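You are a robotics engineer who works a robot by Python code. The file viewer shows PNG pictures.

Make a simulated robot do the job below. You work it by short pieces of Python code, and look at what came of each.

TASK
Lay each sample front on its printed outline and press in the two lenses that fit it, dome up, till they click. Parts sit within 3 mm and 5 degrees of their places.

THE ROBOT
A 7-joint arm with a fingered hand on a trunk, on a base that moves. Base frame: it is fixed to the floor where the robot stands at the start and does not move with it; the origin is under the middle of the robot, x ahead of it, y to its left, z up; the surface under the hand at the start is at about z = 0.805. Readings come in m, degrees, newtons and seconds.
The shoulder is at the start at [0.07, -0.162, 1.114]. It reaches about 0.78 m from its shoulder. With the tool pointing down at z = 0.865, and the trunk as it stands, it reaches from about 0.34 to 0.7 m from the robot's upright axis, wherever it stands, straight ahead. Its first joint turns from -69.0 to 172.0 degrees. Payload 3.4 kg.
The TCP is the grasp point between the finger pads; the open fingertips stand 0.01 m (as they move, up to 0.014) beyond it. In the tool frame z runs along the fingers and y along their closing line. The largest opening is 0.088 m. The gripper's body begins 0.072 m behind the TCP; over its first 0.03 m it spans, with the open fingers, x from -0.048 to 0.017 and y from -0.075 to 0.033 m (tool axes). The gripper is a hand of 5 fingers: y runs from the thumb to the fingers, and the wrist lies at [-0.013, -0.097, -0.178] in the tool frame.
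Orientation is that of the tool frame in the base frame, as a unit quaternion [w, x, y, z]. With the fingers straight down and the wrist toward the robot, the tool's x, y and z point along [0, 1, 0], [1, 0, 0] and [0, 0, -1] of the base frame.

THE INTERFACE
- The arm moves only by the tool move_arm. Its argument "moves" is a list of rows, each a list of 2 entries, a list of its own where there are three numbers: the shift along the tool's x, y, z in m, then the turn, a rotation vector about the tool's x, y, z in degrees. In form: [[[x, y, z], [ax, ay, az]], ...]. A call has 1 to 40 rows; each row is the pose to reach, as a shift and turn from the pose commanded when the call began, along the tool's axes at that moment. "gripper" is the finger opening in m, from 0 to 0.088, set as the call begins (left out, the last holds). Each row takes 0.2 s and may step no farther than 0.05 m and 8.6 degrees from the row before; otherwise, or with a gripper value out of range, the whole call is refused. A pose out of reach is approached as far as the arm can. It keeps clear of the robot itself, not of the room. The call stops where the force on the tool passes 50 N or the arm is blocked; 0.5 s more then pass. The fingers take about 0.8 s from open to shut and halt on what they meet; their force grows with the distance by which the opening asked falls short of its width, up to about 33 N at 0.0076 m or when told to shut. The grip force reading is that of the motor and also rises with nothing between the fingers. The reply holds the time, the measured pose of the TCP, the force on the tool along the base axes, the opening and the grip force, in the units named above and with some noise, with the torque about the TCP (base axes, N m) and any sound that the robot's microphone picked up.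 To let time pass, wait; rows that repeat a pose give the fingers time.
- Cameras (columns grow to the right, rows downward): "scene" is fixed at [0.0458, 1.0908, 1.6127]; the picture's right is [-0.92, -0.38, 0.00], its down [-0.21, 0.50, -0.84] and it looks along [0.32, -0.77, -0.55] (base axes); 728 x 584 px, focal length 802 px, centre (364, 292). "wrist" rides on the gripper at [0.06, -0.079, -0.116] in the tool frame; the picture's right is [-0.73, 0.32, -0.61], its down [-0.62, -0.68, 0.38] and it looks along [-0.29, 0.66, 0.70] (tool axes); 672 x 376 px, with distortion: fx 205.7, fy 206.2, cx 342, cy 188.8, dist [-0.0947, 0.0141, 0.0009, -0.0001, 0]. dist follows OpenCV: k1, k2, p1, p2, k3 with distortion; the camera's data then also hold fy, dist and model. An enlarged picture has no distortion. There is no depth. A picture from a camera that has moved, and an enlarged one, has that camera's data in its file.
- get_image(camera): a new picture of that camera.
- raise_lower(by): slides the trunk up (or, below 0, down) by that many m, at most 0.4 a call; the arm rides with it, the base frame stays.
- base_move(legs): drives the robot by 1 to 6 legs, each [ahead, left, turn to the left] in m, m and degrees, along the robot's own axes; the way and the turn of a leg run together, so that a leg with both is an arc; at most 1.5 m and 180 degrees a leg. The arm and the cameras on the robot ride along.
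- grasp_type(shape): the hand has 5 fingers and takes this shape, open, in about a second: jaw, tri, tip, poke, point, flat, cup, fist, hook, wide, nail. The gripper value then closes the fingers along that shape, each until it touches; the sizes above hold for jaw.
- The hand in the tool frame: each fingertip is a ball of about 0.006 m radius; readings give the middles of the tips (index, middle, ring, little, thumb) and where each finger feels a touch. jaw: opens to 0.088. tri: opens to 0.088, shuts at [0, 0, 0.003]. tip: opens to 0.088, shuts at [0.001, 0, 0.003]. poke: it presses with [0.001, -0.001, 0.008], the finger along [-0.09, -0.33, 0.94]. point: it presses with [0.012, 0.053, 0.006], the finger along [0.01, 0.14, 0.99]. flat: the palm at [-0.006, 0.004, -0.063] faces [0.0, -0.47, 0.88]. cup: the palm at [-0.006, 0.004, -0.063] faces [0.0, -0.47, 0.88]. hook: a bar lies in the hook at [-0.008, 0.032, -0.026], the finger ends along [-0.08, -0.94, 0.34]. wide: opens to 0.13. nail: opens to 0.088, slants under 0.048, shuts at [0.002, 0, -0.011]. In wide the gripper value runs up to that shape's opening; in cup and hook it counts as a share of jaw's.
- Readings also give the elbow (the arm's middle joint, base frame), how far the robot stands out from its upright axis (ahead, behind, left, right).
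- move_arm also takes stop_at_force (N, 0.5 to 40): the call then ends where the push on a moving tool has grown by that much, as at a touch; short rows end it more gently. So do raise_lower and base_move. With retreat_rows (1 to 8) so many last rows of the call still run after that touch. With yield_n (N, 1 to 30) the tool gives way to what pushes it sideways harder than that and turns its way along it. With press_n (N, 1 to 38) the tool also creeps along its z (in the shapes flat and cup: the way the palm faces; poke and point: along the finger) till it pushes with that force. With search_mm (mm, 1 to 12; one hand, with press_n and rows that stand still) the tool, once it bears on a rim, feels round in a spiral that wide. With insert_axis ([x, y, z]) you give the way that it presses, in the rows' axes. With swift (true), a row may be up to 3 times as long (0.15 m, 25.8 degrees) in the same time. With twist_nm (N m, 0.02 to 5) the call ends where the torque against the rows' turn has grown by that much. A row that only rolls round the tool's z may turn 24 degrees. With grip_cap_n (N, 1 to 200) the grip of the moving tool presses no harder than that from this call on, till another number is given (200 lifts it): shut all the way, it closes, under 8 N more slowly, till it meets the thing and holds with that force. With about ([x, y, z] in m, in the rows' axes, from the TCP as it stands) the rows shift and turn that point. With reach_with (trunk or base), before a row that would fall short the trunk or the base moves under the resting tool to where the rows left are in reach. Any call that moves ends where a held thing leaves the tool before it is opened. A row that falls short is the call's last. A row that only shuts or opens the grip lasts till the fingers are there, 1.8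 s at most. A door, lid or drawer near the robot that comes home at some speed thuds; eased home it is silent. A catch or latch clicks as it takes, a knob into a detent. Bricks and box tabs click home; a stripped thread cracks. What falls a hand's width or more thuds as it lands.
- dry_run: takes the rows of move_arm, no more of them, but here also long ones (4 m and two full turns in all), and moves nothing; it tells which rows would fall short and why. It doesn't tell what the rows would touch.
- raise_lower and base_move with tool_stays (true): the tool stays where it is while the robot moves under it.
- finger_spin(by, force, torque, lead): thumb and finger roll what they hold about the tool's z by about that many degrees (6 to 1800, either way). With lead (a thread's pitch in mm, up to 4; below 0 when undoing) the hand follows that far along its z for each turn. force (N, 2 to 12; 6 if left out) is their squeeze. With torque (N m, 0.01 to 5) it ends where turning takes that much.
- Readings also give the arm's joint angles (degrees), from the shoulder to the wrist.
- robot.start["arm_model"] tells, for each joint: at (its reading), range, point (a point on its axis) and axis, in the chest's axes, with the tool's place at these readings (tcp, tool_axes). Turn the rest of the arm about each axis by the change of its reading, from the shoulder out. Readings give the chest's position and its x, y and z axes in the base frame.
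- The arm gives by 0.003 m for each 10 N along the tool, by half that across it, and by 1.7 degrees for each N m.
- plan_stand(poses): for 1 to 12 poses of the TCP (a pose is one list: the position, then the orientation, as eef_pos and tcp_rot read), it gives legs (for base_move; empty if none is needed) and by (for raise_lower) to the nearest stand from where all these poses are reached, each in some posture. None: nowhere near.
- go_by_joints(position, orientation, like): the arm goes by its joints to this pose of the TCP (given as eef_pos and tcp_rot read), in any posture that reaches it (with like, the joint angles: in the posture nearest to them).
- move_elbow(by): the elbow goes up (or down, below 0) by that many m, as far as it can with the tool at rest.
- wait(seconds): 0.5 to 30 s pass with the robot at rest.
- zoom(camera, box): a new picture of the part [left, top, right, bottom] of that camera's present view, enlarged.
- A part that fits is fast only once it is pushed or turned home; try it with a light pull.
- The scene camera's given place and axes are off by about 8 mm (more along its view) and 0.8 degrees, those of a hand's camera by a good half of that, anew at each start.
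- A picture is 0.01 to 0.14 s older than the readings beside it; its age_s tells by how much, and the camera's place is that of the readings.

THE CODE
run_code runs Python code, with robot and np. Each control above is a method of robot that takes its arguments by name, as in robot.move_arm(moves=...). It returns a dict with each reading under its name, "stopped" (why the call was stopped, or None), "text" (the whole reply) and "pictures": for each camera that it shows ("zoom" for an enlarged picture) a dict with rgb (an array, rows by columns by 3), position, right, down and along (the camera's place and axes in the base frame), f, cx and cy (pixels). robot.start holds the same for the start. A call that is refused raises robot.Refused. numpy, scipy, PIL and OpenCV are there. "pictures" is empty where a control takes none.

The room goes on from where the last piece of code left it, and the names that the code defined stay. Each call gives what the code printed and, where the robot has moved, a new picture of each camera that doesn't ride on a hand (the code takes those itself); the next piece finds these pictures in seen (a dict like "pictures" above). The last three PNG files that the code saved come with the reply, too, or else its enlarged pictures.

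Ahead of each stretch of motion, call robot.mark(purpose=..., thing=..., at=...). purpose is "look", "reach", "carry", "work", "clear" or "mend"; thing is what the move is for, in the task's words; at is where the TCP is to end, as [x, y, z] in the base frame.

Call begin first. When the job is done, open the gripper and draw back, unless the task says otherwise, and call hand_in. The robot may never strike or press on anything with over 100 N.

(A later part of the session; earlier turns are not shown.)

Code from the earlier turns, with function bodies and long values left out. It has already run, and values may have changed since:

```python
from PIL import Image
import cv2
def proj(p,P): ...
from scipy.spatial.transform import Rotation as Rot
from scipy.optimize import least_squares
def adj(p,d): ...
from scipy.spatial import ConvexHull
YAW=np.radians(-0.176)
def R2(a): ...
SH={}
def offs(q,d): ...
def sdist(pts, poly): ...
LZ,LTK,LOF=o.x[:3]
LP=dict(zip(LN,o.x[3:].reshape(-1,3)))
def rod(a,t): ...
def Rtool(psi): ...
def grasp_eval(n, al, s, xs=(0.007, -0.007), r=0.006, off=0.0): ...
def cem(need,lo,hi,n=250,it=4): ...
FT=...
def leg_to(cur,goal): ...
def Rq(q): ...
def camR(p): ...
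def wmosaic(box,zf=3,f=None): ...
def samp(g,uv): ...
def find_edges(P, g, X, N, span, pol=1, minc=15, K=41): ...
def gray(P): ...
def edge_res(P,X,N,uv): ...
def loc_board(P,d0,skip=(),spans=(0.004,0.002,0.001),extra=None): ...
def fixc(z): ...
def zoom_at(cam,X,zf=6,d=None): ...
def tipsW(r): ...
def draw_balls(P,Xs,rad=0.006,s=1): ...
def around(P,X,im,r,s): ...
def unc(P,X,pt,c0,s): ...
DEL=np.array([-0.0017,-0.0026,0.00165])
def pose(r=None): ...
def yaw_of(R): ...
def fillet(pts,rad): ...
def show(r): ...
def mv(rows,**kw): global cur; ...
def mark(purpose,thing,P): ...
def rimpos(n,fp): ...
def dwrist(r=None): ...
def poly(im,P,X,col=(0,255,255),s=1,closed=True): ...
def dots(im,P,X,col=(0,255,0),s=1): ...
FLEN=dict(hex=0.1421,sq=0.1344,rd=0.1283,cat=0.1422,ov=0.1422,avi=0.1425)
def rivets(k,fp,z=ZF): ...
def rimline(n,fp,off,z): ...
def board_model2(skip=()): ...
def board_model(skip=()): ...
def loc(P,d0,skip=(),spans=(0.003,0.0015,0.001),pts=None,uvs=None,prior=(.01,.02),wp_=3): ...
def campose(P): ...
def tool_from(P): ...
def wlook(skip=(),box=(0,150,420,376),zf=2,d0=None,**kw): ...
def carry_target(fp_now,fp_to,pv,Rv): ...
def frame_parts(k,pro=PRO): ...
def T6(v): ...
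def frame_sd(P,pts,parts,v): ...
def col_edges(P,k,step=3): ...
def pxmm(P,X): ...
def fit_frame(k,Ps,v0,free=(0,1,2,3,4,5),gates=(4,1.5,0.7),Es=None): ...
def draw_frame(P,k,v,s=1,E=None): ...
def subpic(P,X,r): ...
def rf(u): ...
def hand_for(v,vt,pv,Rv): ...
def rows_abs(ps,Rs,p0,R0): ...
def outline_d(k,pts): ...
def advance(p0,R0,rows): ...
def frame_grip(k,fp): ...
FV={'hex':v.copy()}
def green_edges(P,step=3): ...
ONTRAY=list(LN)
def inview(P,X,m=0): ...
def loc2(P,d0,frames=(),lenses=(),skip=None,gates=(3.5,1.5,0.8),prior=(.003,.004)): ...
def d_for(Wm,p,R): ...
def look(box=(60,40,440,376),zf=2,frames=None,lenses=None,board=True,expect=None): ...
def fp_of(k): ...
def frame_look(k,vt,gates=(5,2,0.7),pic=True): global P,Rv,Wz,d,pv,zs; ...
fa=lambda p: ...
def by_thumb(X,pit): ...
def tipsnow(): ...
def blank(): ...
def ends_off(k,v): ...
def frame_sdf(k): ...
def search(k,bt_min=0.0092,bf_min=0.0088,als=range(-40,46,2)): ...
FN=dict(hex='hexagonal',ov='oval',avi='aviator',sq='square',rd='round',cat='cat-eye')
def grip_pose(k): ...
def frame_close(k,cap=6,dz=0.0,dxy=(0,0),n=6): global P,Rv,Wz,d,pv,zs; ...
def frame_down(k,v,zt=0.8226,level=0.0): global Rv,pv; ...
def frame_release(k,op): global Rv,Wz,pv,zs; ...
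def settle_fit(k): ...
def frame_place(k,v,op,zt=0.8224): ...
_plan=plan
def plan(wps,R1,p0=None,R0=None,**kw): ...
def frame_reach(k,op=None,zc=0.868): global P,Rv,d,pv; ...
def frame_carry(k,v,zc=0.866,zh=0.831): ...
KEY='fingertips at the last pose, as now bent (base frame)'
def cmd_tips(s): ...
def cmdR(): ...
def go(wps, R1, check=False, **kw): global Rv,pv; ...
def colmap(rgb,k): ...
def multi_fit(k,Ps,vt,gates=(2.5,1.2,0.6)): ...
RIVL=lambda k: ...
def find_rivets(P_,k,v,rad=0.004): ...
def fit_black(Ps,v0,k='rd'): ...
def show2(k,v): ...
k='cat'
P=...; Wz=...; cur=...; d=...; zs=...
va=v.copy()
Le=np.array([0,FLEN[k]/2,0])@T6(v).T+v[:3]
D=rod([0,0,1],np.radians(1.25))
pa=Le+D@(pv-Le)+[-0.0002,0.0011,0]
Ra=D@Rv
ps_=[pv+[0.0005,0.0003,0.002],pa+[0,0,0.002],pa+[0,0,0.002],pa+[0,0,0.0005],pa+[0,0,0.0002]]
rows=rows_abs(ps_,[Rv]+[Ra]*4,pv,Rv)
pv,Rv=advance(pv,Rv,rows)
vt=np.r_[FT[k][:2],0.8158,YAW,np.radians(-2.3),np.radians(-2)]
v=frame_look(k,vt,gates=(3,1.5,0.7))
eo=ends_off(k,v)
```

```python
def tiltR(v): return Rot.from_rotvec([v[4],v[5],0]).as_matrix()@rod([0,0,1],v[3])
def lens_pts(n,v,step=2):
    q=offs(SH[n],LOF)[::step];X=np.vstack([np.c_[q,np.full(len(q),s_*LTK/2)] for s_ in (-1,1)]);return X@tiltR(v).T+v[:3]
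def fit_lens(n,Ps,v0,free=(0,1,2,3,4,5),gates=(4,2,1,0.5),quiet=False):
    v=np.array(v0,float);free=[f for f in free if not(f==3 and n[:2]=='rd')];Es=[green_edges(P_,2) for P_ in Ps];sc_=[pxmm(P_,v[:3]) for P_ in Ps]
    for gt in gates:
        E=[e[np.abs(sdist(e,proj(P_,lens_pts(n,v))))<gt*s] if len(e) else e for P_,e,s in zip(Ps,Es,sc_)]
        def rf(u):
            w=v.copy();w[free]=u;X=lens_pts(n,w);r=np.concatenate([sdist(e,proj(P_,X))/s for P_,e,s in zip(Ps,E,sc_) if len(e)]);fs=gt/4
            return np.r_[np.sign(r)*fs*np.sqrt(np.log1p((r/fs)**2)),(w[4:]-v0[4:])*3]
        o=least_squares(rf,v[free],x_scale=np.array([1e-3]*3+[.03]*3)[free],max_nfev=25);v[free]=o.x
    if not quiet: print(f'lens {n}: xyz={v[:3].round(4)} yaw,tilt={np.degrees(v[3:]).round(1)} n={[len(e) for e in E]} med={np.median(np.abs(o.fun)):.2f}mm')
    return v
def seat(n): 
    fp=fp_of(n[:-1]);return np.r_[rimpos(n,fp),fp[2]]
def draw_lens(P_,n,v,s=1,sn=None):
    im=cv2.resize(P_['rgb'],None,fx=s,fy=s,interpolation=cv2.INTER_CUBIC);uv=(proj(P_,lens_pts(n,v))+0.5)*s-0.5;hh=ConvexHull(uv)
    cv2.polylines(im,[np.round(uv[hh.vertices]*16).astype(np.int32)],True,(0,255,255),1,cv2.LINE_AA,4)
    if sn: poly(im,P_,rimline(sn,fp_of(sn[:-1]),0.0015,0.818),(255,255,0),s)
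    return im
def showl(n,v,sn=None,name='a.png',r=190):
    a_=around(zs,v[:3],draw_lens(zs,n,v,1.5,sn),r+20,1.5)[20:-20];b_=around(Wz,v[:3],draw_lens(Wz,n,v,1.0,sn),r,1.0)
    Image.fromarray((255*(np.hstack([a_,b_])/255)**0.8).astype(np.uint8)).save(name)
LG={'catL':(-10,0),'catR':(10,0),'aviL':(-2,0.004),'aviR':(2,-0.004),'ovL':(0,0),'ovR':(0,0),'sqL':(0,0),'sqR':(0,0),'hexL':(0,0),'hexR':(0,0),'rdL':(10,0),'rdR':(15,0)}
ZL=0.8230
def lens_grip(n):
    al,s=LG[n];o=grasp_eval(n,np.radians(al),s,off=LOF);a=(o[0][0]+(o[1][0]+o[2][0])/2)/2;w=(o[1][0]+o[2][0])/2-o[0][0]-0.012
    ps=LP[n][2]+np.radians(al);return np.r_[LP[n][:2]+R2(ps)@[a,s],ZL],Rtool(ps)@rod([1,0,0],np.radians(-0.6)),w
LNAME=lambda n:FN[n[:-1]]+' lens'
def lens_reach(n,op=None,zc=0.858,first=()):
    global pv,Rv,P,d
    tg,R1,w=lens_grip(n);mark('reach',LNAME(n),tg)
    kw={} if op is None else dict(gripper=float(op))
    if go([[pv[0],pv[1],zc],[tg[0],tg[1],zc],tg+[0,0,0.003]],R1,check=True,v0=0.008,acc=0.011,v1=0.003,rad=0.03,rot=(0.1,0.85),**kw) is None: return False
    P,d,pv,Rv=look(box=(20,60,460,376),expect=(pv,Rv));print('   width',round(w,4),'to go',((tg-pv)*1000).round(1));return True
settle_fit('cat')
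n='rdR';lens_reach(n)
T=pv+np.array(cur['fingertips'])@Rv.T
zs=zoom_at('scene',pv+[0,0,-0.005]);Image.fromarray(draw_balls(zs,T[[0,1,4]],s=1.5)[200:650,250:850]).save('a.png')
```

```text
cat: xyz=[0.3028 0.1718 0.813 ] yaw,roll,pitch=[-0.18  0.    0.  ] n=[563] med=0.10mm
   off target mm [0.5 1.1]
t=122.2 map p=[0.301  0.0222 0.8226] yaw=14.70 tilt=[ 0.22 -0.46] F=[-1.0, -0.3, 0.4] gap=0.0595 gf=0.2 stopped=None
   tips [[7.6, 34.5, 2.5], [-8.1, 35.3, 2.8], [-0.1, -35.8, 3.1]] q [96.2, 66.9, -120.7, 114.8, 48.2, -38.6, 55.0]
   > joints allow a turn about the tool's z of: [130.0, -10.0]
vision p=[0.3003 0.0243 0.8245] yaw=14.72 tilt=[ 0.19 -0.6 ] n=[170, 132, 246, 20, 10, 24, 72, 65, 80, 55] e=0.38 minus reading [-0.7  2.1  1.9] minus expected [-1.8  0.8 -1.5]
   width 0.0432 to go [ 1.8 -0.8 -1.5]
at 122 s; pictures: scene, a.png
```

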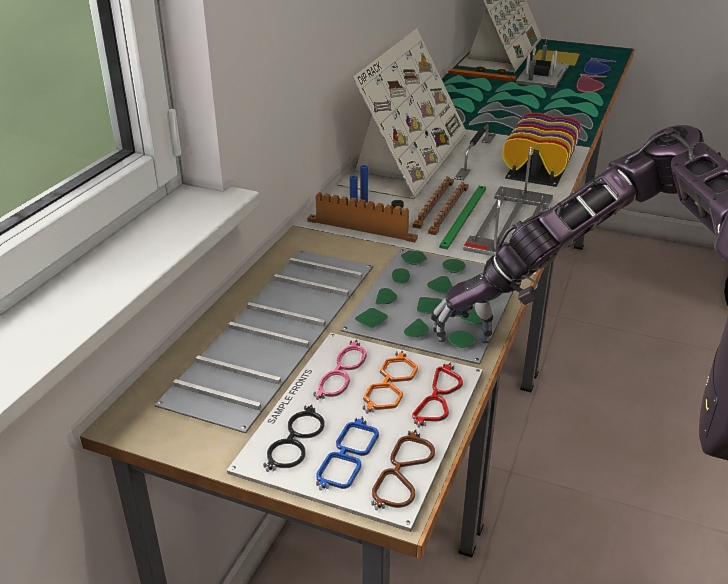

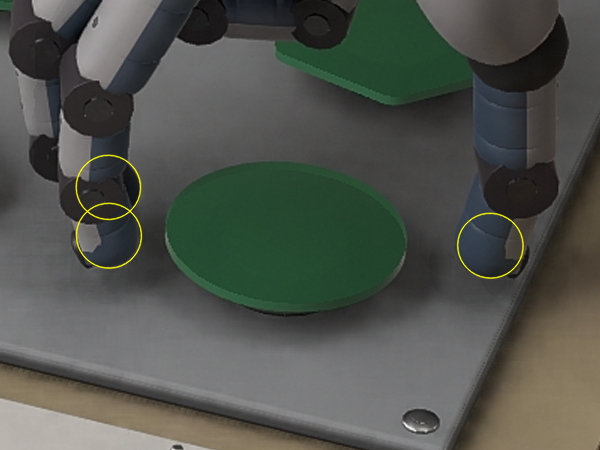

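```python
def lens_views(X):
    global zs,Wz
    zs=zoom_at('scene',X);Wz=adj(wmosaic([265,195,425,325],4),d)
def lens_close(n,cap=3,dz=0.0,nrow=6):
    global pv,Rv,P,d
    tg,R1,w=lens_grip(n);tg=tg+[0,0,dz]
    rows=rows_abs([tg]*nrow,[R1]*nrow,pv,Rv);mv(rows,gripper=0.0,grip_cap_n=cap);pv,Rv=advance(pv,Rv,rows)
    if n in ONTRAY: ONTRAY.remove(n)
    P,d,pv,Rv=look(box=(20,60,460,376),expect=(pv,Rv))
    v0=np.r_[LP[n][:2],LZ,LP[n][2],0,0];lens_views(v0[:3]);v=fit_lens(n,[zs,Wz],v0,gates=(6,3,1.5,0.6))
    T=pv+np.array(cur['fingertips'])@Rv.T;print('   moved',((v[:3]-v0[:3])*1000).round(1),'tips over lens mid',(((T[[0,1,4]]-v[:3])@tiltR(v))[:,2]*1000).round(1));return v
v=lens_close(n);showl(n,v)
```

```text
t=123.8 map p=[0.3031 0.0216 0.821 ] yaw=15.37 tilt=[ 0.16 -0.55] F=[0.4, 0.0, 0.1] gap=0.0391 gf=2.9 stopped=None
   tips [[7.6, 23.0, 3.8], [-8.1, 24.6, 2.3], [-0.3, -28.2, 2.4]] q [96.1, 66.7, -120.9, 114.0, 48.8, -37.8, 54.0]
   > mean force: [0.11, 0.17, 0.21]
   > touch: [[0.0059, 0.0198, 0.0028], [-0.0059, 0.0186, 0.0032], -, -, [0.0008, -0.0241, 0.003]]
   > joints allow a turn about the tool's z of: [130.0, -10.0]
vision p=[0.3024 0.0237 0.8226] yaw=15.22 tilt=[ 0.24 -0.59] n=[174, 128, 244, 22, 25, 68, 65, 49] e=0.37 minus reading [-0.7  2.1  1.5] minus expected [ 0.2  0.2 -0.4]
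lens rdR: xyz=[0.3005 0.0237 0.8197] yaw,tilt=[-0.  -1.6  0.1] n=[181, 244] med=0.07mm
   moved [-2.1  0.1  0.8] tips over lens mid [-0.3  0.8 -0.2]
at 124 s; pictures: scene, a.png
```

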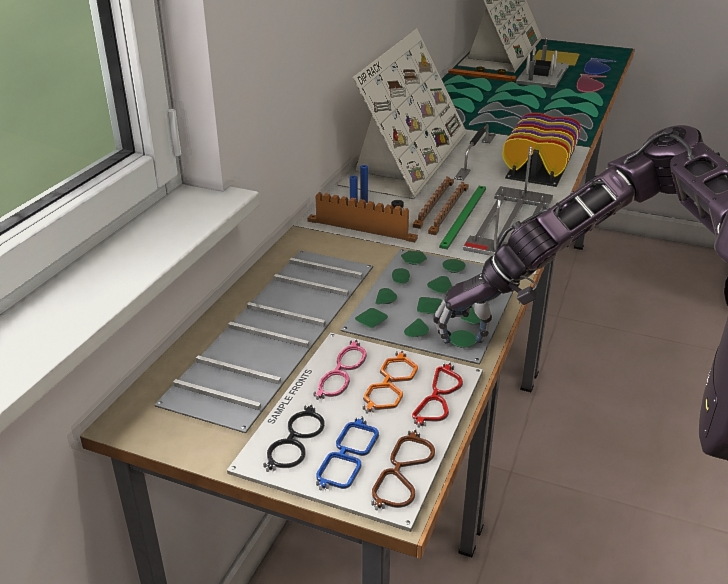

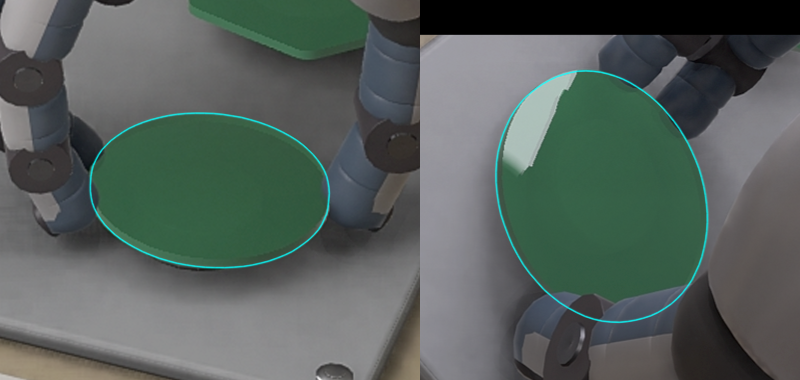

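```python
def lens_hand_for(v,vt,pv,Rv):
    D=tiltR(vt)@tiltR(v).T;return vt[:3]+D@(pv-v[:3]),D@Rv
def lens_carry(n,v,sn=None,zc=0.855,zh=0.8295,psi=None):
    sn=sn or n;s_=seat(sn);vt=np.r_[s_[:2],zh,s_[2],v[4],v[5]]
    if n[:2]=='rd': vt[3]=v[3]+(0 if psi is None else np.radians(psi)-yaw_of(Rv))
    dth=vt[3]-v[3];vt[4:6]=R2(dth)@v[4:6]
    p1,R1=lens_hand_for(v,vt,pv,Rv);mark('carry',LNAME(n),[p1[0],p1[1],0.827])
    r=go([[pv[0],pv[1],zc],[p1[0],p1[1],zc],p1],R1,check=True,v0=0.005,acc=0.011,v1=0.003,rad=0.03,rot=(0.1,0.85))
    return None if r is None else vt
def lens_look(n,vt,sn=None,gates=(5,2.5,1.2,0.5),refit=True):
    global pv,Rv,P,d
    sn=sn or n;k=sn[:-1];pe=pv.copy()
    P,d,pv,Rv=look(box=(60,80,460,376),expect=(pv,Rv));vt=vt.copy();vt[:3]+=pv-pe
    lens_views(vt[:3]);v=fit_lens(n,[zs,Wz],vt,gates=gates)
    if refit:
        import io,contextlib
        with contextlib.redirect_stdout(io.StringIO()): fv,E=fit_frame(k,[zs,Wz],FV[k],free=(0,1,3),gates=(1.2,0.6))
        print('   front moved',((rimpos(sn,np.r_[fv[:2],fv[3]])-seat(sn)[:2])*1000).round(1),[len(e) for e in E])
        if k!='rd': FV[k]=fv
    s_=seat(sn);print('   lens off seat mm',((v[:2]-s_[:2])*1000).round(1),'yaw',round(np.degrees(v[3]-s_[2]),1));return v
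vt=lens_carry(n,v)
if vt is not None: v=lens_look(n,vt);showl(n,v,n)
```

```text
t=127.5 map p=[0.4601 0.3046 0.8312] yaw=15.37 tilt=[ 0.16 -0.55] F=[-0.1, 0.3, 0.7] gap=0.039 gf=3.3 stopped=None
   tips [[7.6, 23.0, 3.8], [-7.9, 23.2, 3.1], [-0.3, -28.2, 2.4]] q [88.4, 7.9, -110.1, 62.9, 65.7, -44.8, 56.2]
   > touch: [[0.0066, 0.0202, 0.0035], [-0.0058, 0.0189, 0.0027], -, -, [-0.0007, -0.0236, 0.0031]]
   > joints allow a turn about the tool's z of: [60.0, -50.0]
vision p=[0.4593 0.3052 0.8331] yaw=15.23 tilt=[ 0.17 -0.66] n=[222, 153, 778, 230] e=0.46 minus reading [-0.8  0.6  1.9] minus expected [ 1.9 -2.8  0.7]
lens rdR: xyz=[0.4572 0.3052 0.8301] yaw,tilt=[-0.  -2.6 -0.7] n=[209, 261] med=0.08mm
   front moved [-0.1 -0.1] [363, 268]
   lens off seat mm [ 1.7 -2.8] yaw 0.3
at 127 s; pictures: scene, a.png
```

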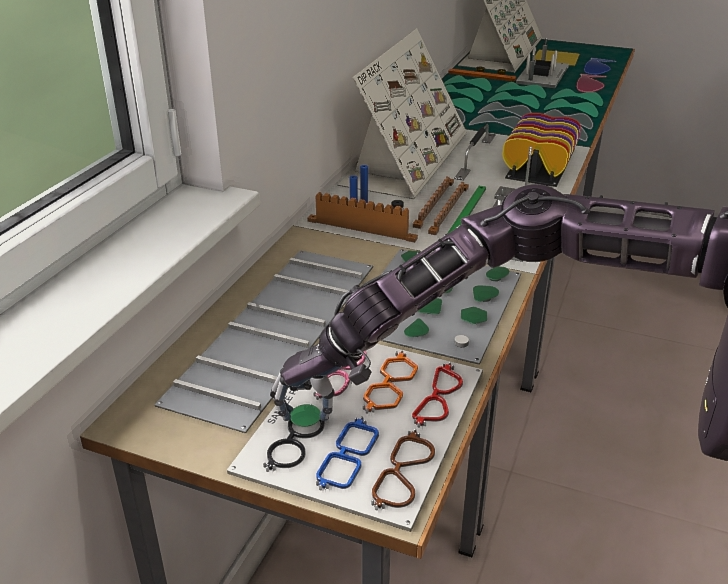

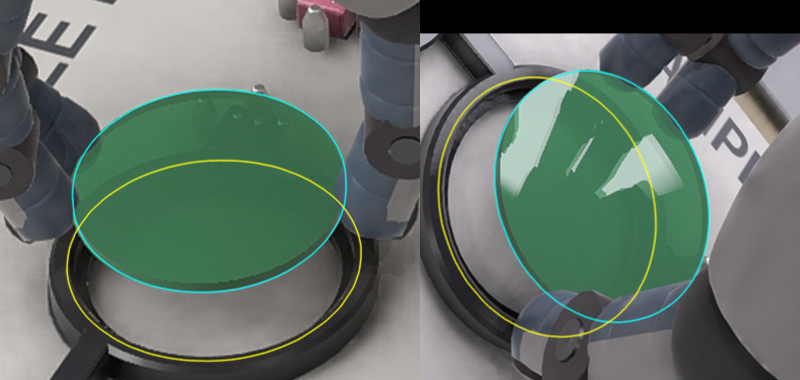

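```python
def lens_down(n,v,sn=None,zt=0.8243,level=0.8):
    global pv,Rv
    sn=sn or n;s_=seat(sn);va=v.copy();va[:2]=s_[:2];va[4:6]*=1-level
    if n[:2]!='rd': va[3]=s_[2]
    hp=[]
    for f_ in (0.3,0.7,0.93,1.0):
        w=va.copy();w[2]=v[2]+(zt-v[2])*f_;hp.append(lens_hand_for(v,w,pv,Rv))
    rows=rows_abs([h[0] for h in hp],[h[1] for h in hp],pv,Rv);mv(rows);pv,Rv=advance(pv,Rv,rows);return w
vt=lens_down(n,v);v=lens_look(n,vt,gates=(2.5,1.2,0.5));showl(n,v,n)
```

```text
t=128.7 map p=[0.46   0.3082 0.8254] yaw=15.37 tilt=[ 2.31 -0.18] F=[-0.9, -1.2, -0.7] gap=0.0325 gf=3.1 stopped=None
   tips [[7.6, 19.8, 2.9], [-8.8, 20.1, 3.4], [-0.4, -25.3, 2.2]] q [87.3, 8.6, -109.4, 63.2, 65.5, -43.3, 56.7]
   > touch: [-, -, -, -, [-0.0028, -0.027, 0.0094]]
   > joints allow a turn about the tool's z of: [60.0, -20.0]
vision p=[0.4576 0.3078 0.8277] yaw=15.24 tilt=[ 2.17 -0.16] n=[211, 141, 788, 236] e=0.48 minus reading [-2.4 -0.4  2.2] minus expected [-0.  -0.1  0.4]
lens rdR: xyz=[0.4557 0.3083 0.8184] yaw,tilt=[-0.  -1.7  4.1] n=[105, 175] med=0.10mm
   front moved [0.3 0.5] [331, 218]
   lens off seat mm [0.2 0.3] yaw 0.3
at 129 s; pictures: scene, a.png
```

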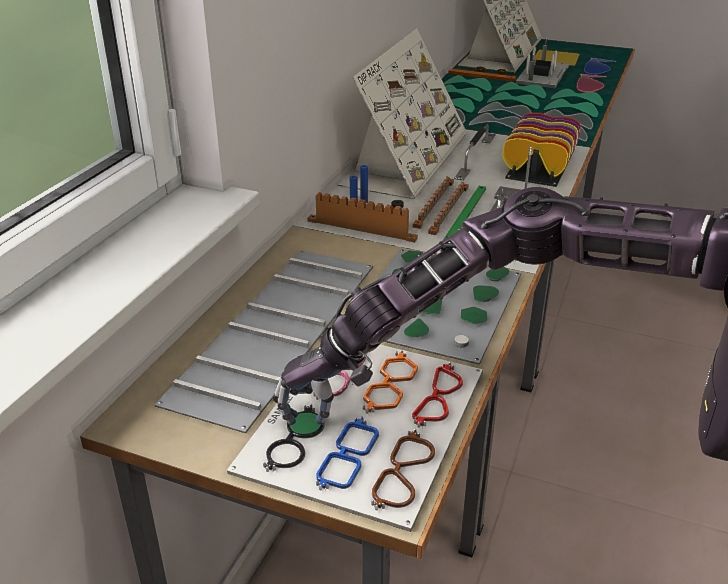

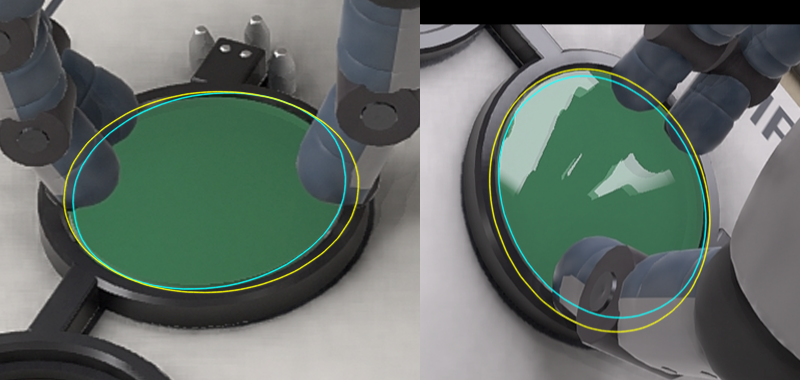

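```python
print(cur['text'].split('chest axes')[1]);print(tipsnow()[[0,1,4]])
Wq=zoom_at('wrist',v[:3]+[0,0.008,0],6,d)
a_=around(zs,v[:3],cv2.resize(zs['rgb'],None,fx=3,fy=3,interpolation=cv2.INTER_CUBIC),380,3)[100:-100];b_=cv2.resize(Wq['rgb'],None,fx=560/378,fy=560/378,interpolation=cv2.INTER_CUBIC)[:560,100:900]
Image.fromarray((255*(np.hstack([a_,b_])/255)**0.6).astype(np.uint8)).save('a.png')
```

```text
: [[1.0, -0.0061, -0.0011], [0.0061, 1.0, 0.0009], [0.0011, -0.0009, 1.0]]
[[0.475 0.322 0.821]
 [0.479 0.308 0.82 ]
 [0.44  0.306 0.821]]
at 129 s; pictures: scene, a.png
```

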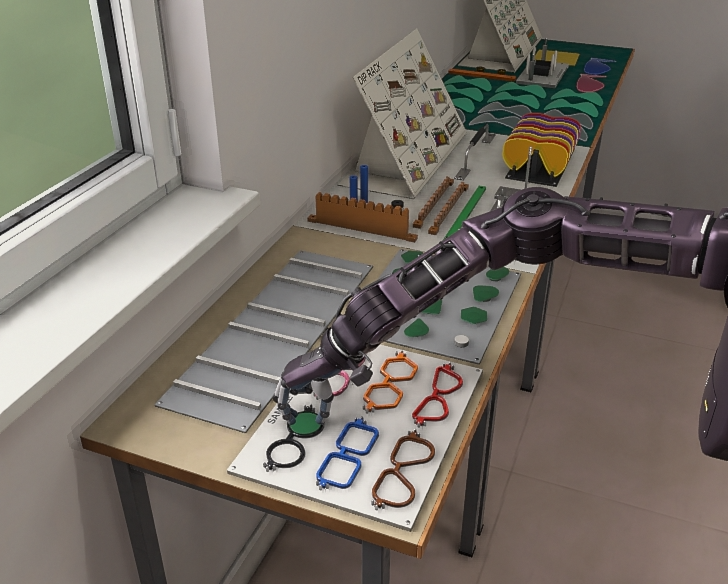

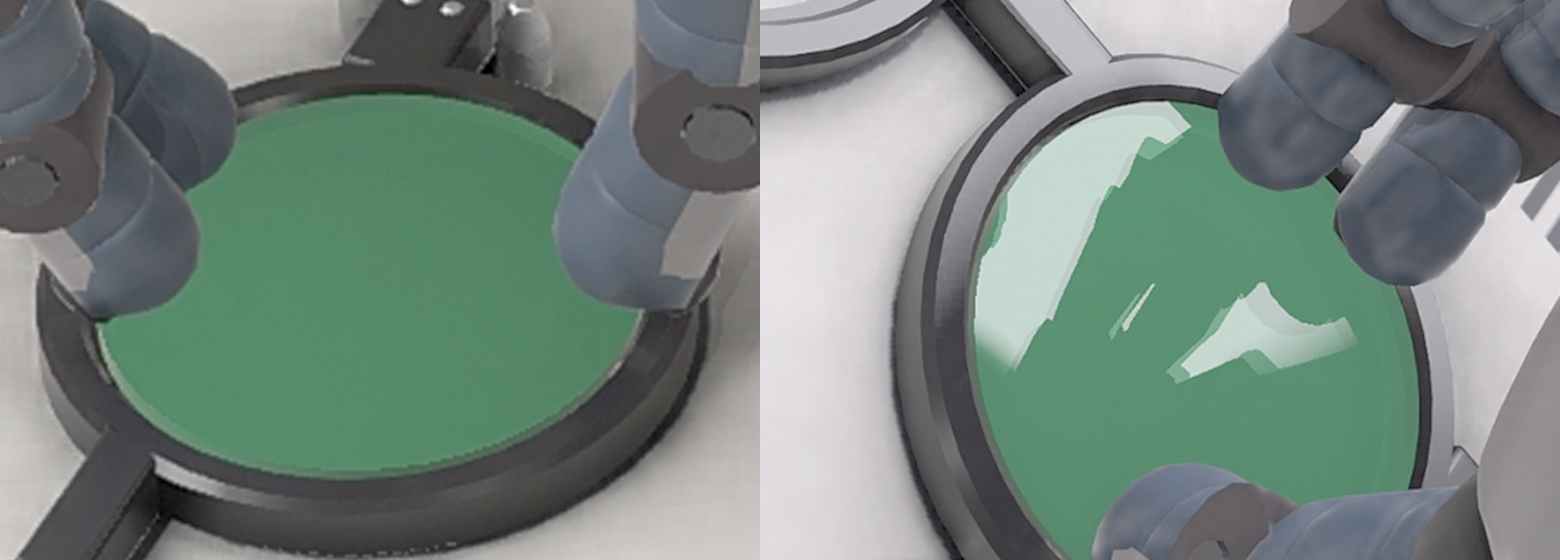

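```python
s_=seat(n);R1=Rtool(yaw_of(Rv));pc_=np.array([s_[0],s_[1],0.835])
mark('work',LNAME(n),[s_[0],s_[1],0.827])
rows=rows_abs([pv+[0,0,0.004],pc_,pc_],[Rv,R1,R1],pv,Rv);mv(rows,gripper=0.003,grip_cap_n=10);pv,Rv=advance(pv,Rv,rows)
z0=cur['eef_pos'][2]
mv([[[0,0,0],[0,0,0]]]*8,press_n=15);print('sank',round((z0-cur['eef_pos'][2])*1000,1))
pv=pv+[0,0,cur['eef_pos'][2]-z0]
P,d,pv,Rv=look(box=(60,80,460,376),expect=(pv,Rv));lens_views(np.r_[s_[:2],0.817])
Image.fromarray((255*(around(zs,np.r_[s_[:2],0.82],cv2.resize(zs['rgb'],None,fx=3,fy=3,interpolation=cv2.INTER_CUBIC),380,3)[60:-60]/255)**0.65).astype(np.uint8)).save('a.png')
```

```text
t=130.1 map p=[0.4583 0.3071 0.8296] yaw=15.37 tilt=[ 2.13 -0.04] F=[-0.1, -0.5, -0.1] gap=0.006 gf=6.3 stopped=stopped in row 3: the held thing left the tool; the commanded pose is now the measured one
   tips [[7.2, 7.8, 3.7], [-8.1, 7.8, 2.2], [-0.4, -10.2, 2.1]] q [87.9, 8.8, -109.0, 63.9, 65.6, -44.2, 56.7]
   > joints allow a turn about the tool's z of: [60.0, -50.0]
   > stopped in row 3: the held thing left the tool; the commanded pose is now the measured one
t=132.3 map p=[0.4597 0.3087 0.824 ] yaw=15.37 tilt=[ 2.22 -0.68] F=[0.3, -1.6, 15.3] gap=0.0029 gf=6.0 stopped=None
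   tips [[6.7, 4.8, 2.1], [-7.8, 3.4, 2.4], [0.9, -0.6, -0.1]] q [86.6, 8.3, -108.9, 62.3, 64.7, -43.2, 56.5]
   > mean force: [0.69, -0.65, 11.89]
   > touch: [[0.0045, 0.0051, 0.0069], [-0.0039, 0.0011, 0.0048], -, -, [0.0017, -0.0009, 0.0061]]
   > joints allow a turn about the tool's z of: [60.0, -20.0]
   > heard: snap
sank 5.6
vision p=[0.4578 0.3081 0.8264] yaw=15.23 tilt=[ 2.08 -0.59] n=[216, 153, 787, 266] e=0.44 minus reading [-1.9 -0.6  2.4] minus expected [ 2.3  0.1 -3. ]
at 132 s; pictures: scene, a.png
```

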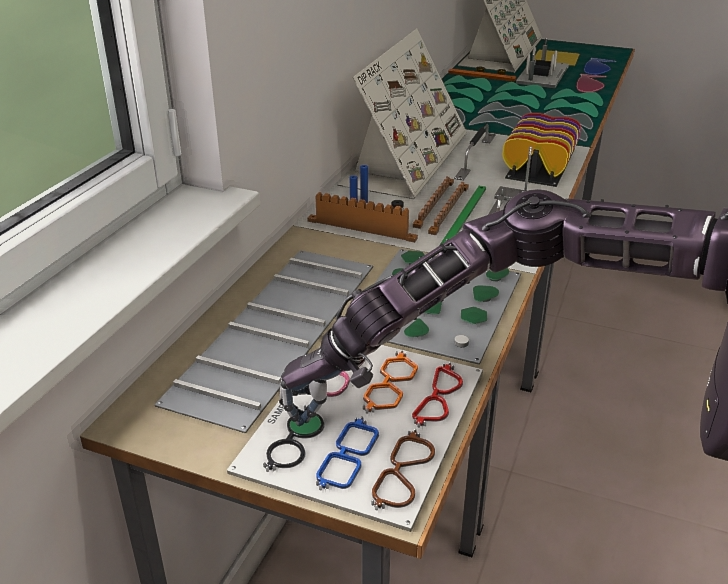

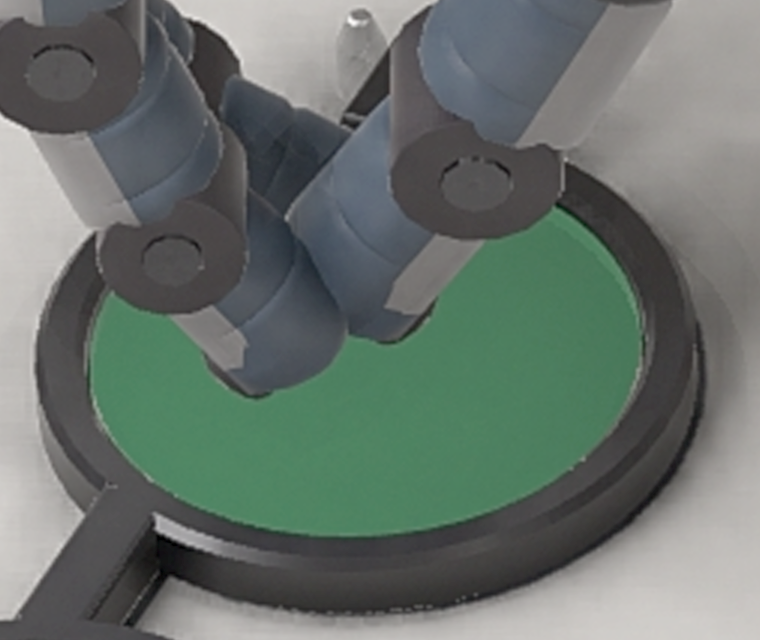

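```python
DONE=['rdR']
LG['rdL']=(-10,0)
def lens_reach(n,zc=0.858):
    global pv,Rv,P,d
    tg,R1,w=lens_grip(n);mark('reach',LNAME(n),tg)
    if go([[pv[0],pv[1],zc+0.004],[tg[0],tg[1],zc],tg+[0,0,0.003]],R1,check=True,v0=0.013,acc=0.011,v1=0.003,rad=0.03,rot=(0.1,0.85),gripper=float(w+0.014)) is None: return False
    P,d,pv,Rv=look(box=(20,60,460,376),expect=(pv,Rv));print('   width',round(w,4),'to go',((tg-pv)*1000).round(1))
    return 'touch' not in cur['text'] and cur['stopped'] is None and np.abs(tg-pv)[:2].max()<0.0045
pv=pv+[0,0,-0.004]   # the commanded pose lies deeper while the arm presses
n='rdL'
if lens_reach(n):
    v=lens_close(n);showl(n,v)
def lens_state(m,name='b.png'):
    s_=seat(m);z_=zoom_at('scene',np.r_[s_[:2],0.817])
    Image.fromarray((255*(around(z_,np.r_[s_[:2],0.817],cv2.resize(z_['rgb'],None,fx=2,fy=2,interpolation=cv2.INTER_CUBIC),270,2)[70:-70]/255)**0.7).astype(np.uint8)).save(name)
lens_state('rdR')
```

```text
t=136.9 map p=[ 0.3839 -0.1987  0.818 ] yaw=-10.14 tilt=[-0.23 -0.79] F=[-0.2, -0.7, -0.7] gap=0.0581 gf=0.0 stopped=None
   tips [[8.1, 34.1, 3.4], [-7.2, 35.0, 4.3], [0.1, -36.5, 2.7]] q [89.9, 65.0, -115.0, 68.4, 85.8, -30.3, 20.8]
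   > joints allow a turn about the tool's z of: [0.0, 0.0]
vision p=[ 0.3812 -0.1962  0.8206] yaw=-10.04 tilt=[-0.09 -0.95] n=[42, 74, 43, 144, 107, 67, 82, 0] e=0.28 minus reading [-2.7  2.5  2.6] minus expected [-1.7  4.1 -5.4]
   width 0.0432 to go [ 1.7 -4.1  2.4]
t=138.4 map p=[ 0.3847 -0.2024  0.822 ] yaw=-10.14 tilt=[-0.35 -0.29] F=[0.9, 0.1, 0.8] gap=0.0397 gf=3.0 stopped=None
   tips [[7.5, 25.4, 2.9], [-8.7, 25.0, 2.8], [0.2, -27.4, 1.8]] q [89.9, 64.5, -114.4, 66.7, 87.9, -31.3, 18.2]
   > mean force: [-0.28, -0.29, 0.11]
   > touch: [[0.0061, 0.021, 0.0045], [-0.0071, 0.0199, 0.0036], -, -, [0.0002, -0.0226, 0.0029]]
   > joints allow a turn about the tool's z of: [0.0, 0.0]
vision p=[ 0.383  -0.2003  0.8231] yaw=-10.04 tilt=[-0.23 -0.46] n=[40, 76, 50, 143, 108, 82, 0] e=0.27 minus reading [-1.7  2.1  1. ] minus expected [ 0.1 -0.   0.1]
lens rdL: xyz=[ 0.3821 -0.2001  0.8193] yaw,tilt=[-0.  -0.2 -0.3] n=[148, 255] med=0.06mm
   moved [-1.2  0.3  0.3] tips over lens mid [1.  1.1 1.9]
at 138 s; pictures: scene, a.png, b.png
```

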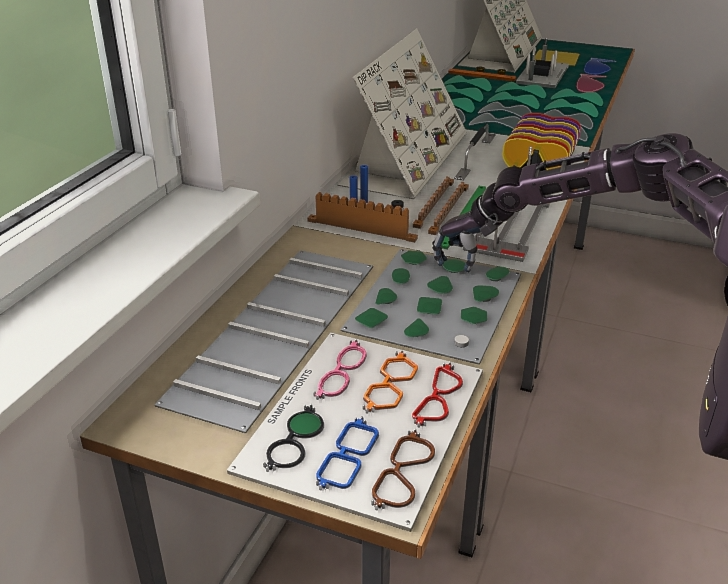

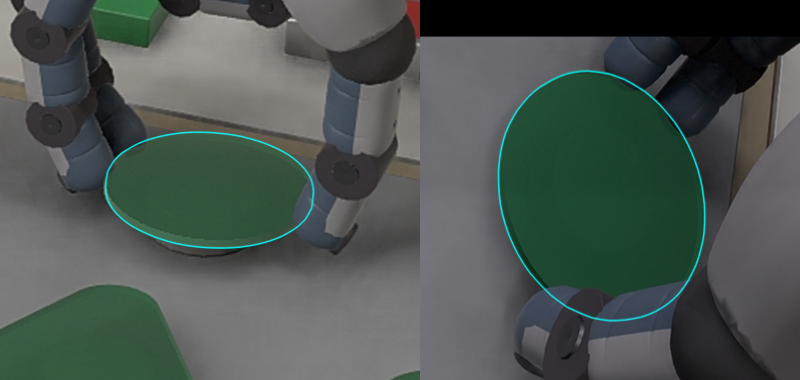

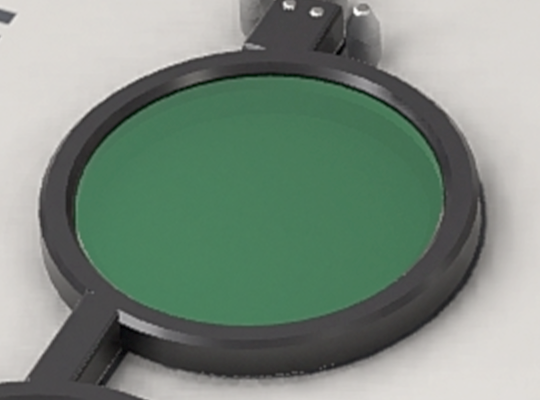

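```python
def cmd_pose():
    f=lambda s,r:np.array(robot.dry_run(moves=[[s,r]])[KEY]).mean(0)
    o=f([0,0,0],[0,0,0]);B=np.array([f([0.9,0,0],[0,0,0])-o,f([0,0.9,0],[0,0,0])-o]);B/=np.linalg.norm(B,axis=1)[:,None]
    M=np.array([B[0],B[1],np.cross(B[0],B[1])]).T;U,_,Vt=np.linalg.svd(M);Rc=U@Vt
    pc=(o+f([0,0,0],[0,0,179.9])+f([0,0,0],[179.9,0,0])+f([0,0,0],[0,179.9,0]))/4+DEL
    return pc,Rc
REC=[]
def record():
    pc,Rc=cmd_pose();REC.append((pv.copy(),pv-pc,np.degrees(Rot.from_matrix(Rv@Rc.T).as_rotvec()),yaw_of(Rv)));print('   true minus commanded',(REC[-1][1]*1000).round(1),REC[-1][2].round(2))
def off_at(p):
    X=np.array([r[0][:2] for r in REC])-p[:2];Y=np.array([r[1] for r in REC]);w=np.exp(-(X**2).sum(1)/(2*0.25**2))
    S0_=np.array([[-0.003,0,0],[0.004,-0.009,0.0]])   # prior slopes d(off)/d(x,y)
    A=np.c_[np.ones(len(X)),X]*w[:,None];b=(Y-X@S0_)*w[:,None]
    A=np.vstack([A,[[0,0.1,0],[0,0,0.1]]]);b=np.vstack([b,np.zeros((2,3))])
    return np.linalg.lstsq(A,b,rcond=None)[0][0]
def go(wps,R1,check=False,**kw):
    global pv,Rv
    pk={a:kw.pop(a) for a in list(kw) if a in ('vmax','acc','v0','v1','rad','rot','nmin')}
    pc,Rc=cmd_pose();wps=[np.array(w,float) for w in wps];W=[w-off_at(w) for w in wps]
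    if np.linalg.norm(wps[0][:2]-pv[:2])<1e-6: W[0][:2]=pc[:2]
    rows=_plan(W,R1,p0=pc,R0=Rc,**pk)
    if check:
        dr=robot.dry_run(moves=rows)
        if not dr['text'].startswith('every row'): print(dr['text']);return None
    r=mv(rows,**kw);pv,Rv=wps[-1],R1;return r
record();ZL=0.8225
vt=lens_carry(n,v,psi=15,zh=0.830)
if vt is not None: v=lens_look(n,vt);record();showl(n,v,n)
```

```text
true minus commanded [-1.5  3.6  2.4] [-0.11 -0.22 -0.06]
t=143.1 map p=[0.4556 0.3718 0.8312] yaw=15.11 tilt=[ 0.13 -0.39] F=[0.0, 0.3, -0.3] gap=0.0393 gf=2.6 stopped=None
   tips [[8.1, 24.3, 3.4], [-7.9, 24.3, 2.6], [-1.0, -28.2, 2.1]] q [83.0, -3.0, -100.7, 51.3, 61.1, -51.0, 52.9]
   > touch: [[0.0052, 0.02, 0.004], [-0.0069, 0.0205, 0.0028], -, -, [-0.0002, -0.024, 0.0039]]
   > joints allow a turn about the tool's z of: [40.0, -40.0]
vision p=[0.4556 0.3725 0.8334] yaw=15.12 tilt=[ 0.02 -0.37] n=[109, 110, 404, 445] e=0.27 minus reading [-0.   0.7  2.2] minus expected [-1.2  0.8 -0.4]
lens rdL: xyz=[0.4543 0.372  0.8293] yaw,tilt=[25.  -1.3 -0.8] n=[205, 229] med=0.09mm
   front moved [-0.1  0.4] [306, 242]
   lens off seat mm [-1.6  0.4] yaw 25.4
   true minus commanded [-0.7 -0.7  2.2] [0.08 0.11 0.12]
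at 143 s; pictures: scene, a.png
```

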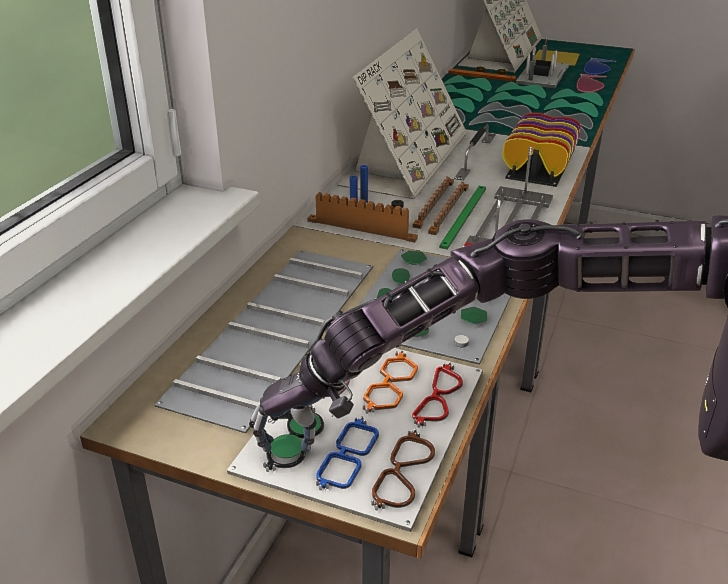

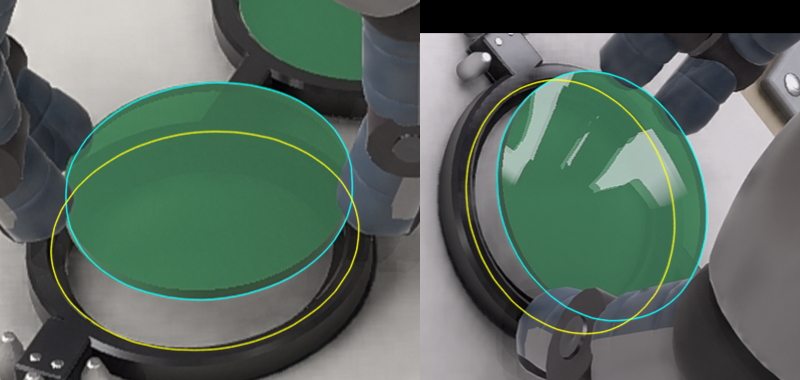

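```python
vt=lens_down(n,v,zt=0.8284-(pv[2]-v[2]),level=0.5);v=lens_look(n,vt,gates=(2.5,1.2,0.5));showl(n,v,n)
```

```text
t=144.4 map p=[0.4578 0.3722 0.826 ] yaw=15.11 tilt=[ 0.75 -0.15] F=[-0.3, -0.2, 0.9] gap=0.0393 gf=2.6 stopped=None
   tips [[8.1, 24.3, 3.4], [-7.9, 24.3, 2.6], [-1.0, -28.2, 2.1]] q [79.1, -2.7, -92.4, 50.1, 55.5, -53.6, 49.2]
   > touch: [[0.0058, 0.0201, 0.0041], [-0.0072, 0.0202, 0.0026], -, -, [-0.0008, -0.0238, 0.0037]]
   > joints allow a turn about the tool's z of: [40.0, -40.0]
vision p=[0.4574 0.3717 0.8281] yaw=15.11 tilt=[ 0.57 -0.14] n=[96, 140, 393, 451] e=0.28 minus reading [-0.4 -0.5  2.1] minus expected [ 0.2 -0.4 -0.3]
lens rdL: xyz=[0.4562 0.371  0.8237] yaw,tilt=[25.  -1.1 -1.1] n=[210, 224] med=0.06mm
   front moved [0.  0.5] [290, 257]
   lens off seat mm [ 0.3 -0.6] yaw 25.4
at 144 s; pictures: scene, a.png
```

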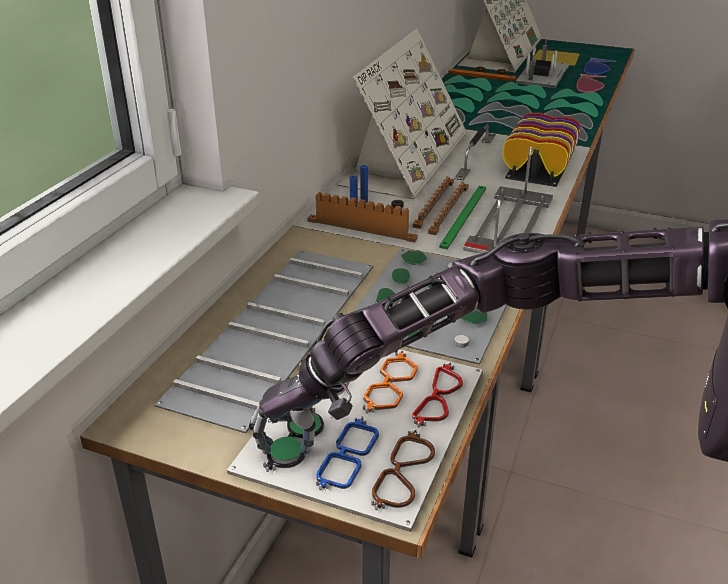

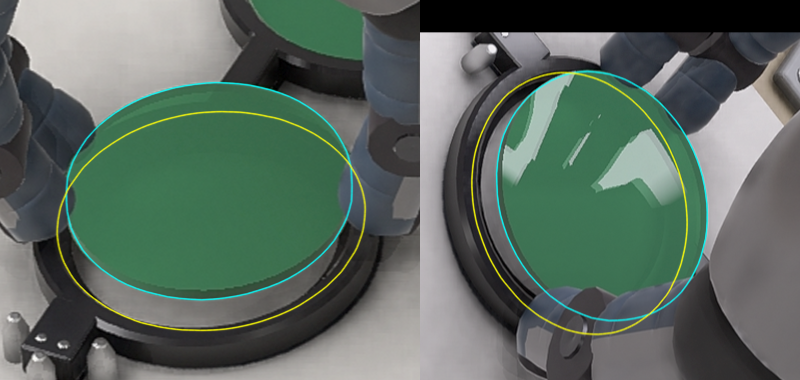

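```python
def lens_release(n,sn=None):
    global v
    sn=sn or n;w=lens_grip(n)[2]
    mv([[[0,0,0],[0,0,0]]],gripper=float(w+0.012))
    s_=seat(sn);v0=np.r_[s_[:2],0.8175,s_[2],0,0];lens_views(v0[:3]);v=fit_lens(n,[zs,Wz],v0,gates=(3,1.5,0.6))
    print('   lens off seat mm',((v[:2]-s_[:2])*1000).round(1),'yaw',round(np.degrees(v[3]-s_[2]),1))
    a_=around(zs,v0[:3],cv2.resize(zs['rgb'],None,fx=2,fy=2,interpolation=cv2.INTER_CUBIC),260,2)[70:-70];b_=around(Wz,v0[:3],cv2.resize(Wz['rgb'],None,fx=1.15,fy=1.15,interpolation=cv2.INTER_CUBIC),190,1.15)
    Image.fromarray((255*(np.hstack([a_,b_])/255)**0.7).astype(np.uint8)).save('a.png');return v
v=lens_release(n)
```

```text
t=145.7 map p=[0.4578 0.3722 0.8262] yaw=15.11 tilt=[ 0.75 -0.15] F=[0.6, 0.5, 0.2] gap=0.0552 gf=0.1 stopped=None
   tips [[7.5, 33.9, 2.6], [-7.8, 33.0, 3.4], [0.5, -33.7, 3.1]] q [79.1, -2.7, -92.5, 50.1, 55.5, -53.6, 49.2]
   > mean force: [0.03, 0.04, -0.02]
   > joints allow a turn about the tool's z of: [40.0, -40.0]
lens rdL: xyz=[0.4568 0.3724 0.8178] yaw,tilt=[-0.4  1.2  1.3] n=[248, 324] med=0.11mm
   lens off seat mm [0.8 0.8] yaw 0.0
at 146 s; pictures: scene, a.png
```

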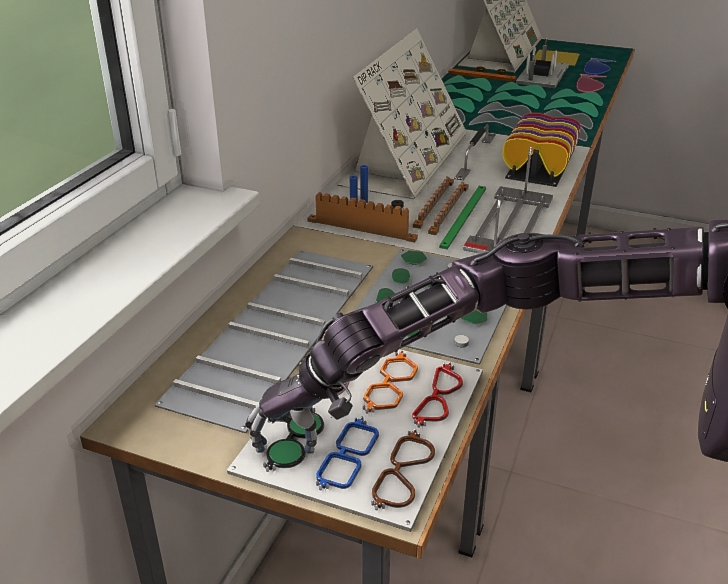

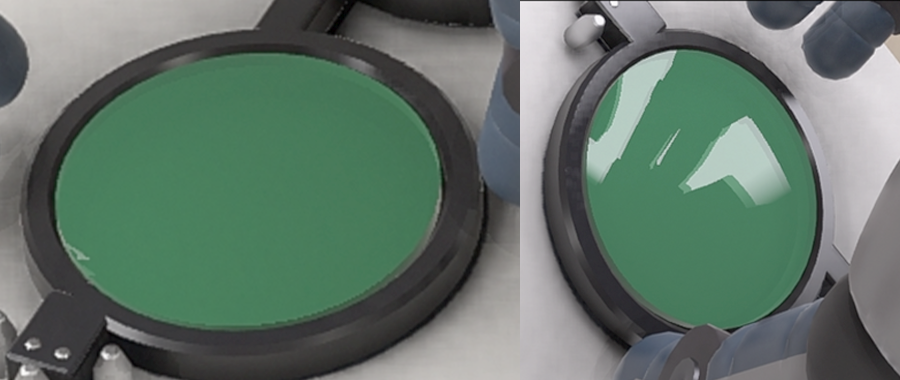

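```python
def lens_press(n,sn=None,F=15,nrow=7,rise=True):
    global pv,Rv,P,d
    sn=sn or n;s_=seat(sn);mark('work',LNAME(n),[s_[0],s_[1],0.827])
    if rise:
        pc_=np.array([s_[0],s_[1],0.8345]);R1=Rtool(yaw_of(Rv))
        rows=rows_abs([np.r_[pv[:2],0.835],pc_,pc_],[Rv,R1,R1],pv,Rv);mv(rows,gripper=0.003,grip_cap_n=10);pv,Rv=advance(pv,Rv,rows)
        mv([[[0,0,0],[0,0,0]]]*nrow,press_n=F)
    else:
        mv([[[0,0,0],[0,0,0]]]*nrow,press_n=F,gripper=0.003,grip_cap_n=10)
    pv=pose()[0]+[-0.0012,0,0.0023];Rv=pose()[1]
    ok='snap' in cur['text'] or 'click' in cur['text']
    if ok: DONE.append(sn)
    print('SNAPPED' if ok else 'NO SNAP',DONE);return ok
lens_press(n);blank()
```

```text
t=146.8 map p=[0.4559 0.3736 0.8318] yaw=15.11 tilt=[0.07 0.09] F=[0.6, 0.8, 0.0] gap=0.0307 gf=0.1 stopped=None
   tips [[6.7, 20.0, 3.9], [-8.3, 20.5, 3.2], [0.4, -23.8, 3.4]] q [79.7, -2.8, -92.3, 50.8, 55.7, -55.1, 49.2]
   > joints allow a turn about the tool's z of: [40.0, -40.0]
t=149.0 map p=[0.4582 0.374  0.8238] yaw=15.11 tilt=[ 0.36 -0.28] F=[4.8, 0.2, 13.6] gap=0.0048 gf=7.1 stopped=None
   tips [[7.2, 4.2, 2.0], [-8.0, 3.5, 0.6], [1.3, -3.4, 0.2]] q [78.6, -3.2, -92.3, 49.4, 54.8, -53.6, 49.1]
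   > mean force: [2.25, 0.38, 10.63]
   > touch: [[0.0045, 0.0031, 0.0066], -, -, -, -]
   > joints allow a turn about the tool's z of: [40.0, -40.0]
   > heard: snap
SNAPPED ['rdR', 'rdL']
at 149 s; pictures: scene, n.png
```

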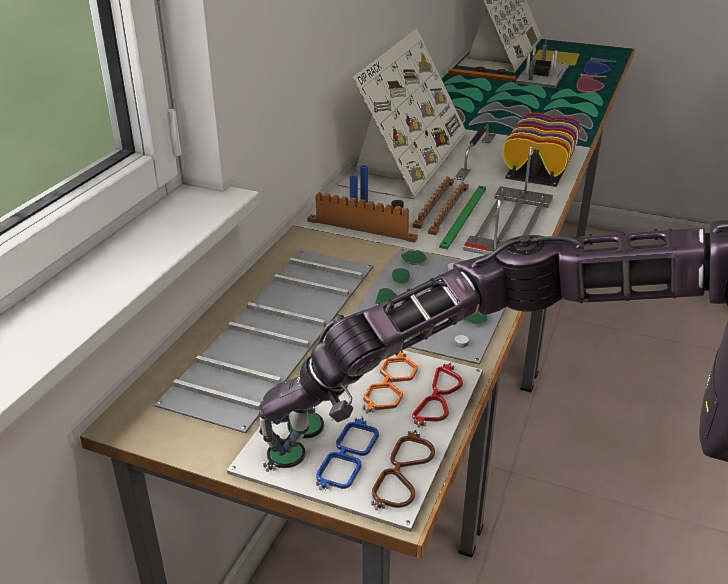

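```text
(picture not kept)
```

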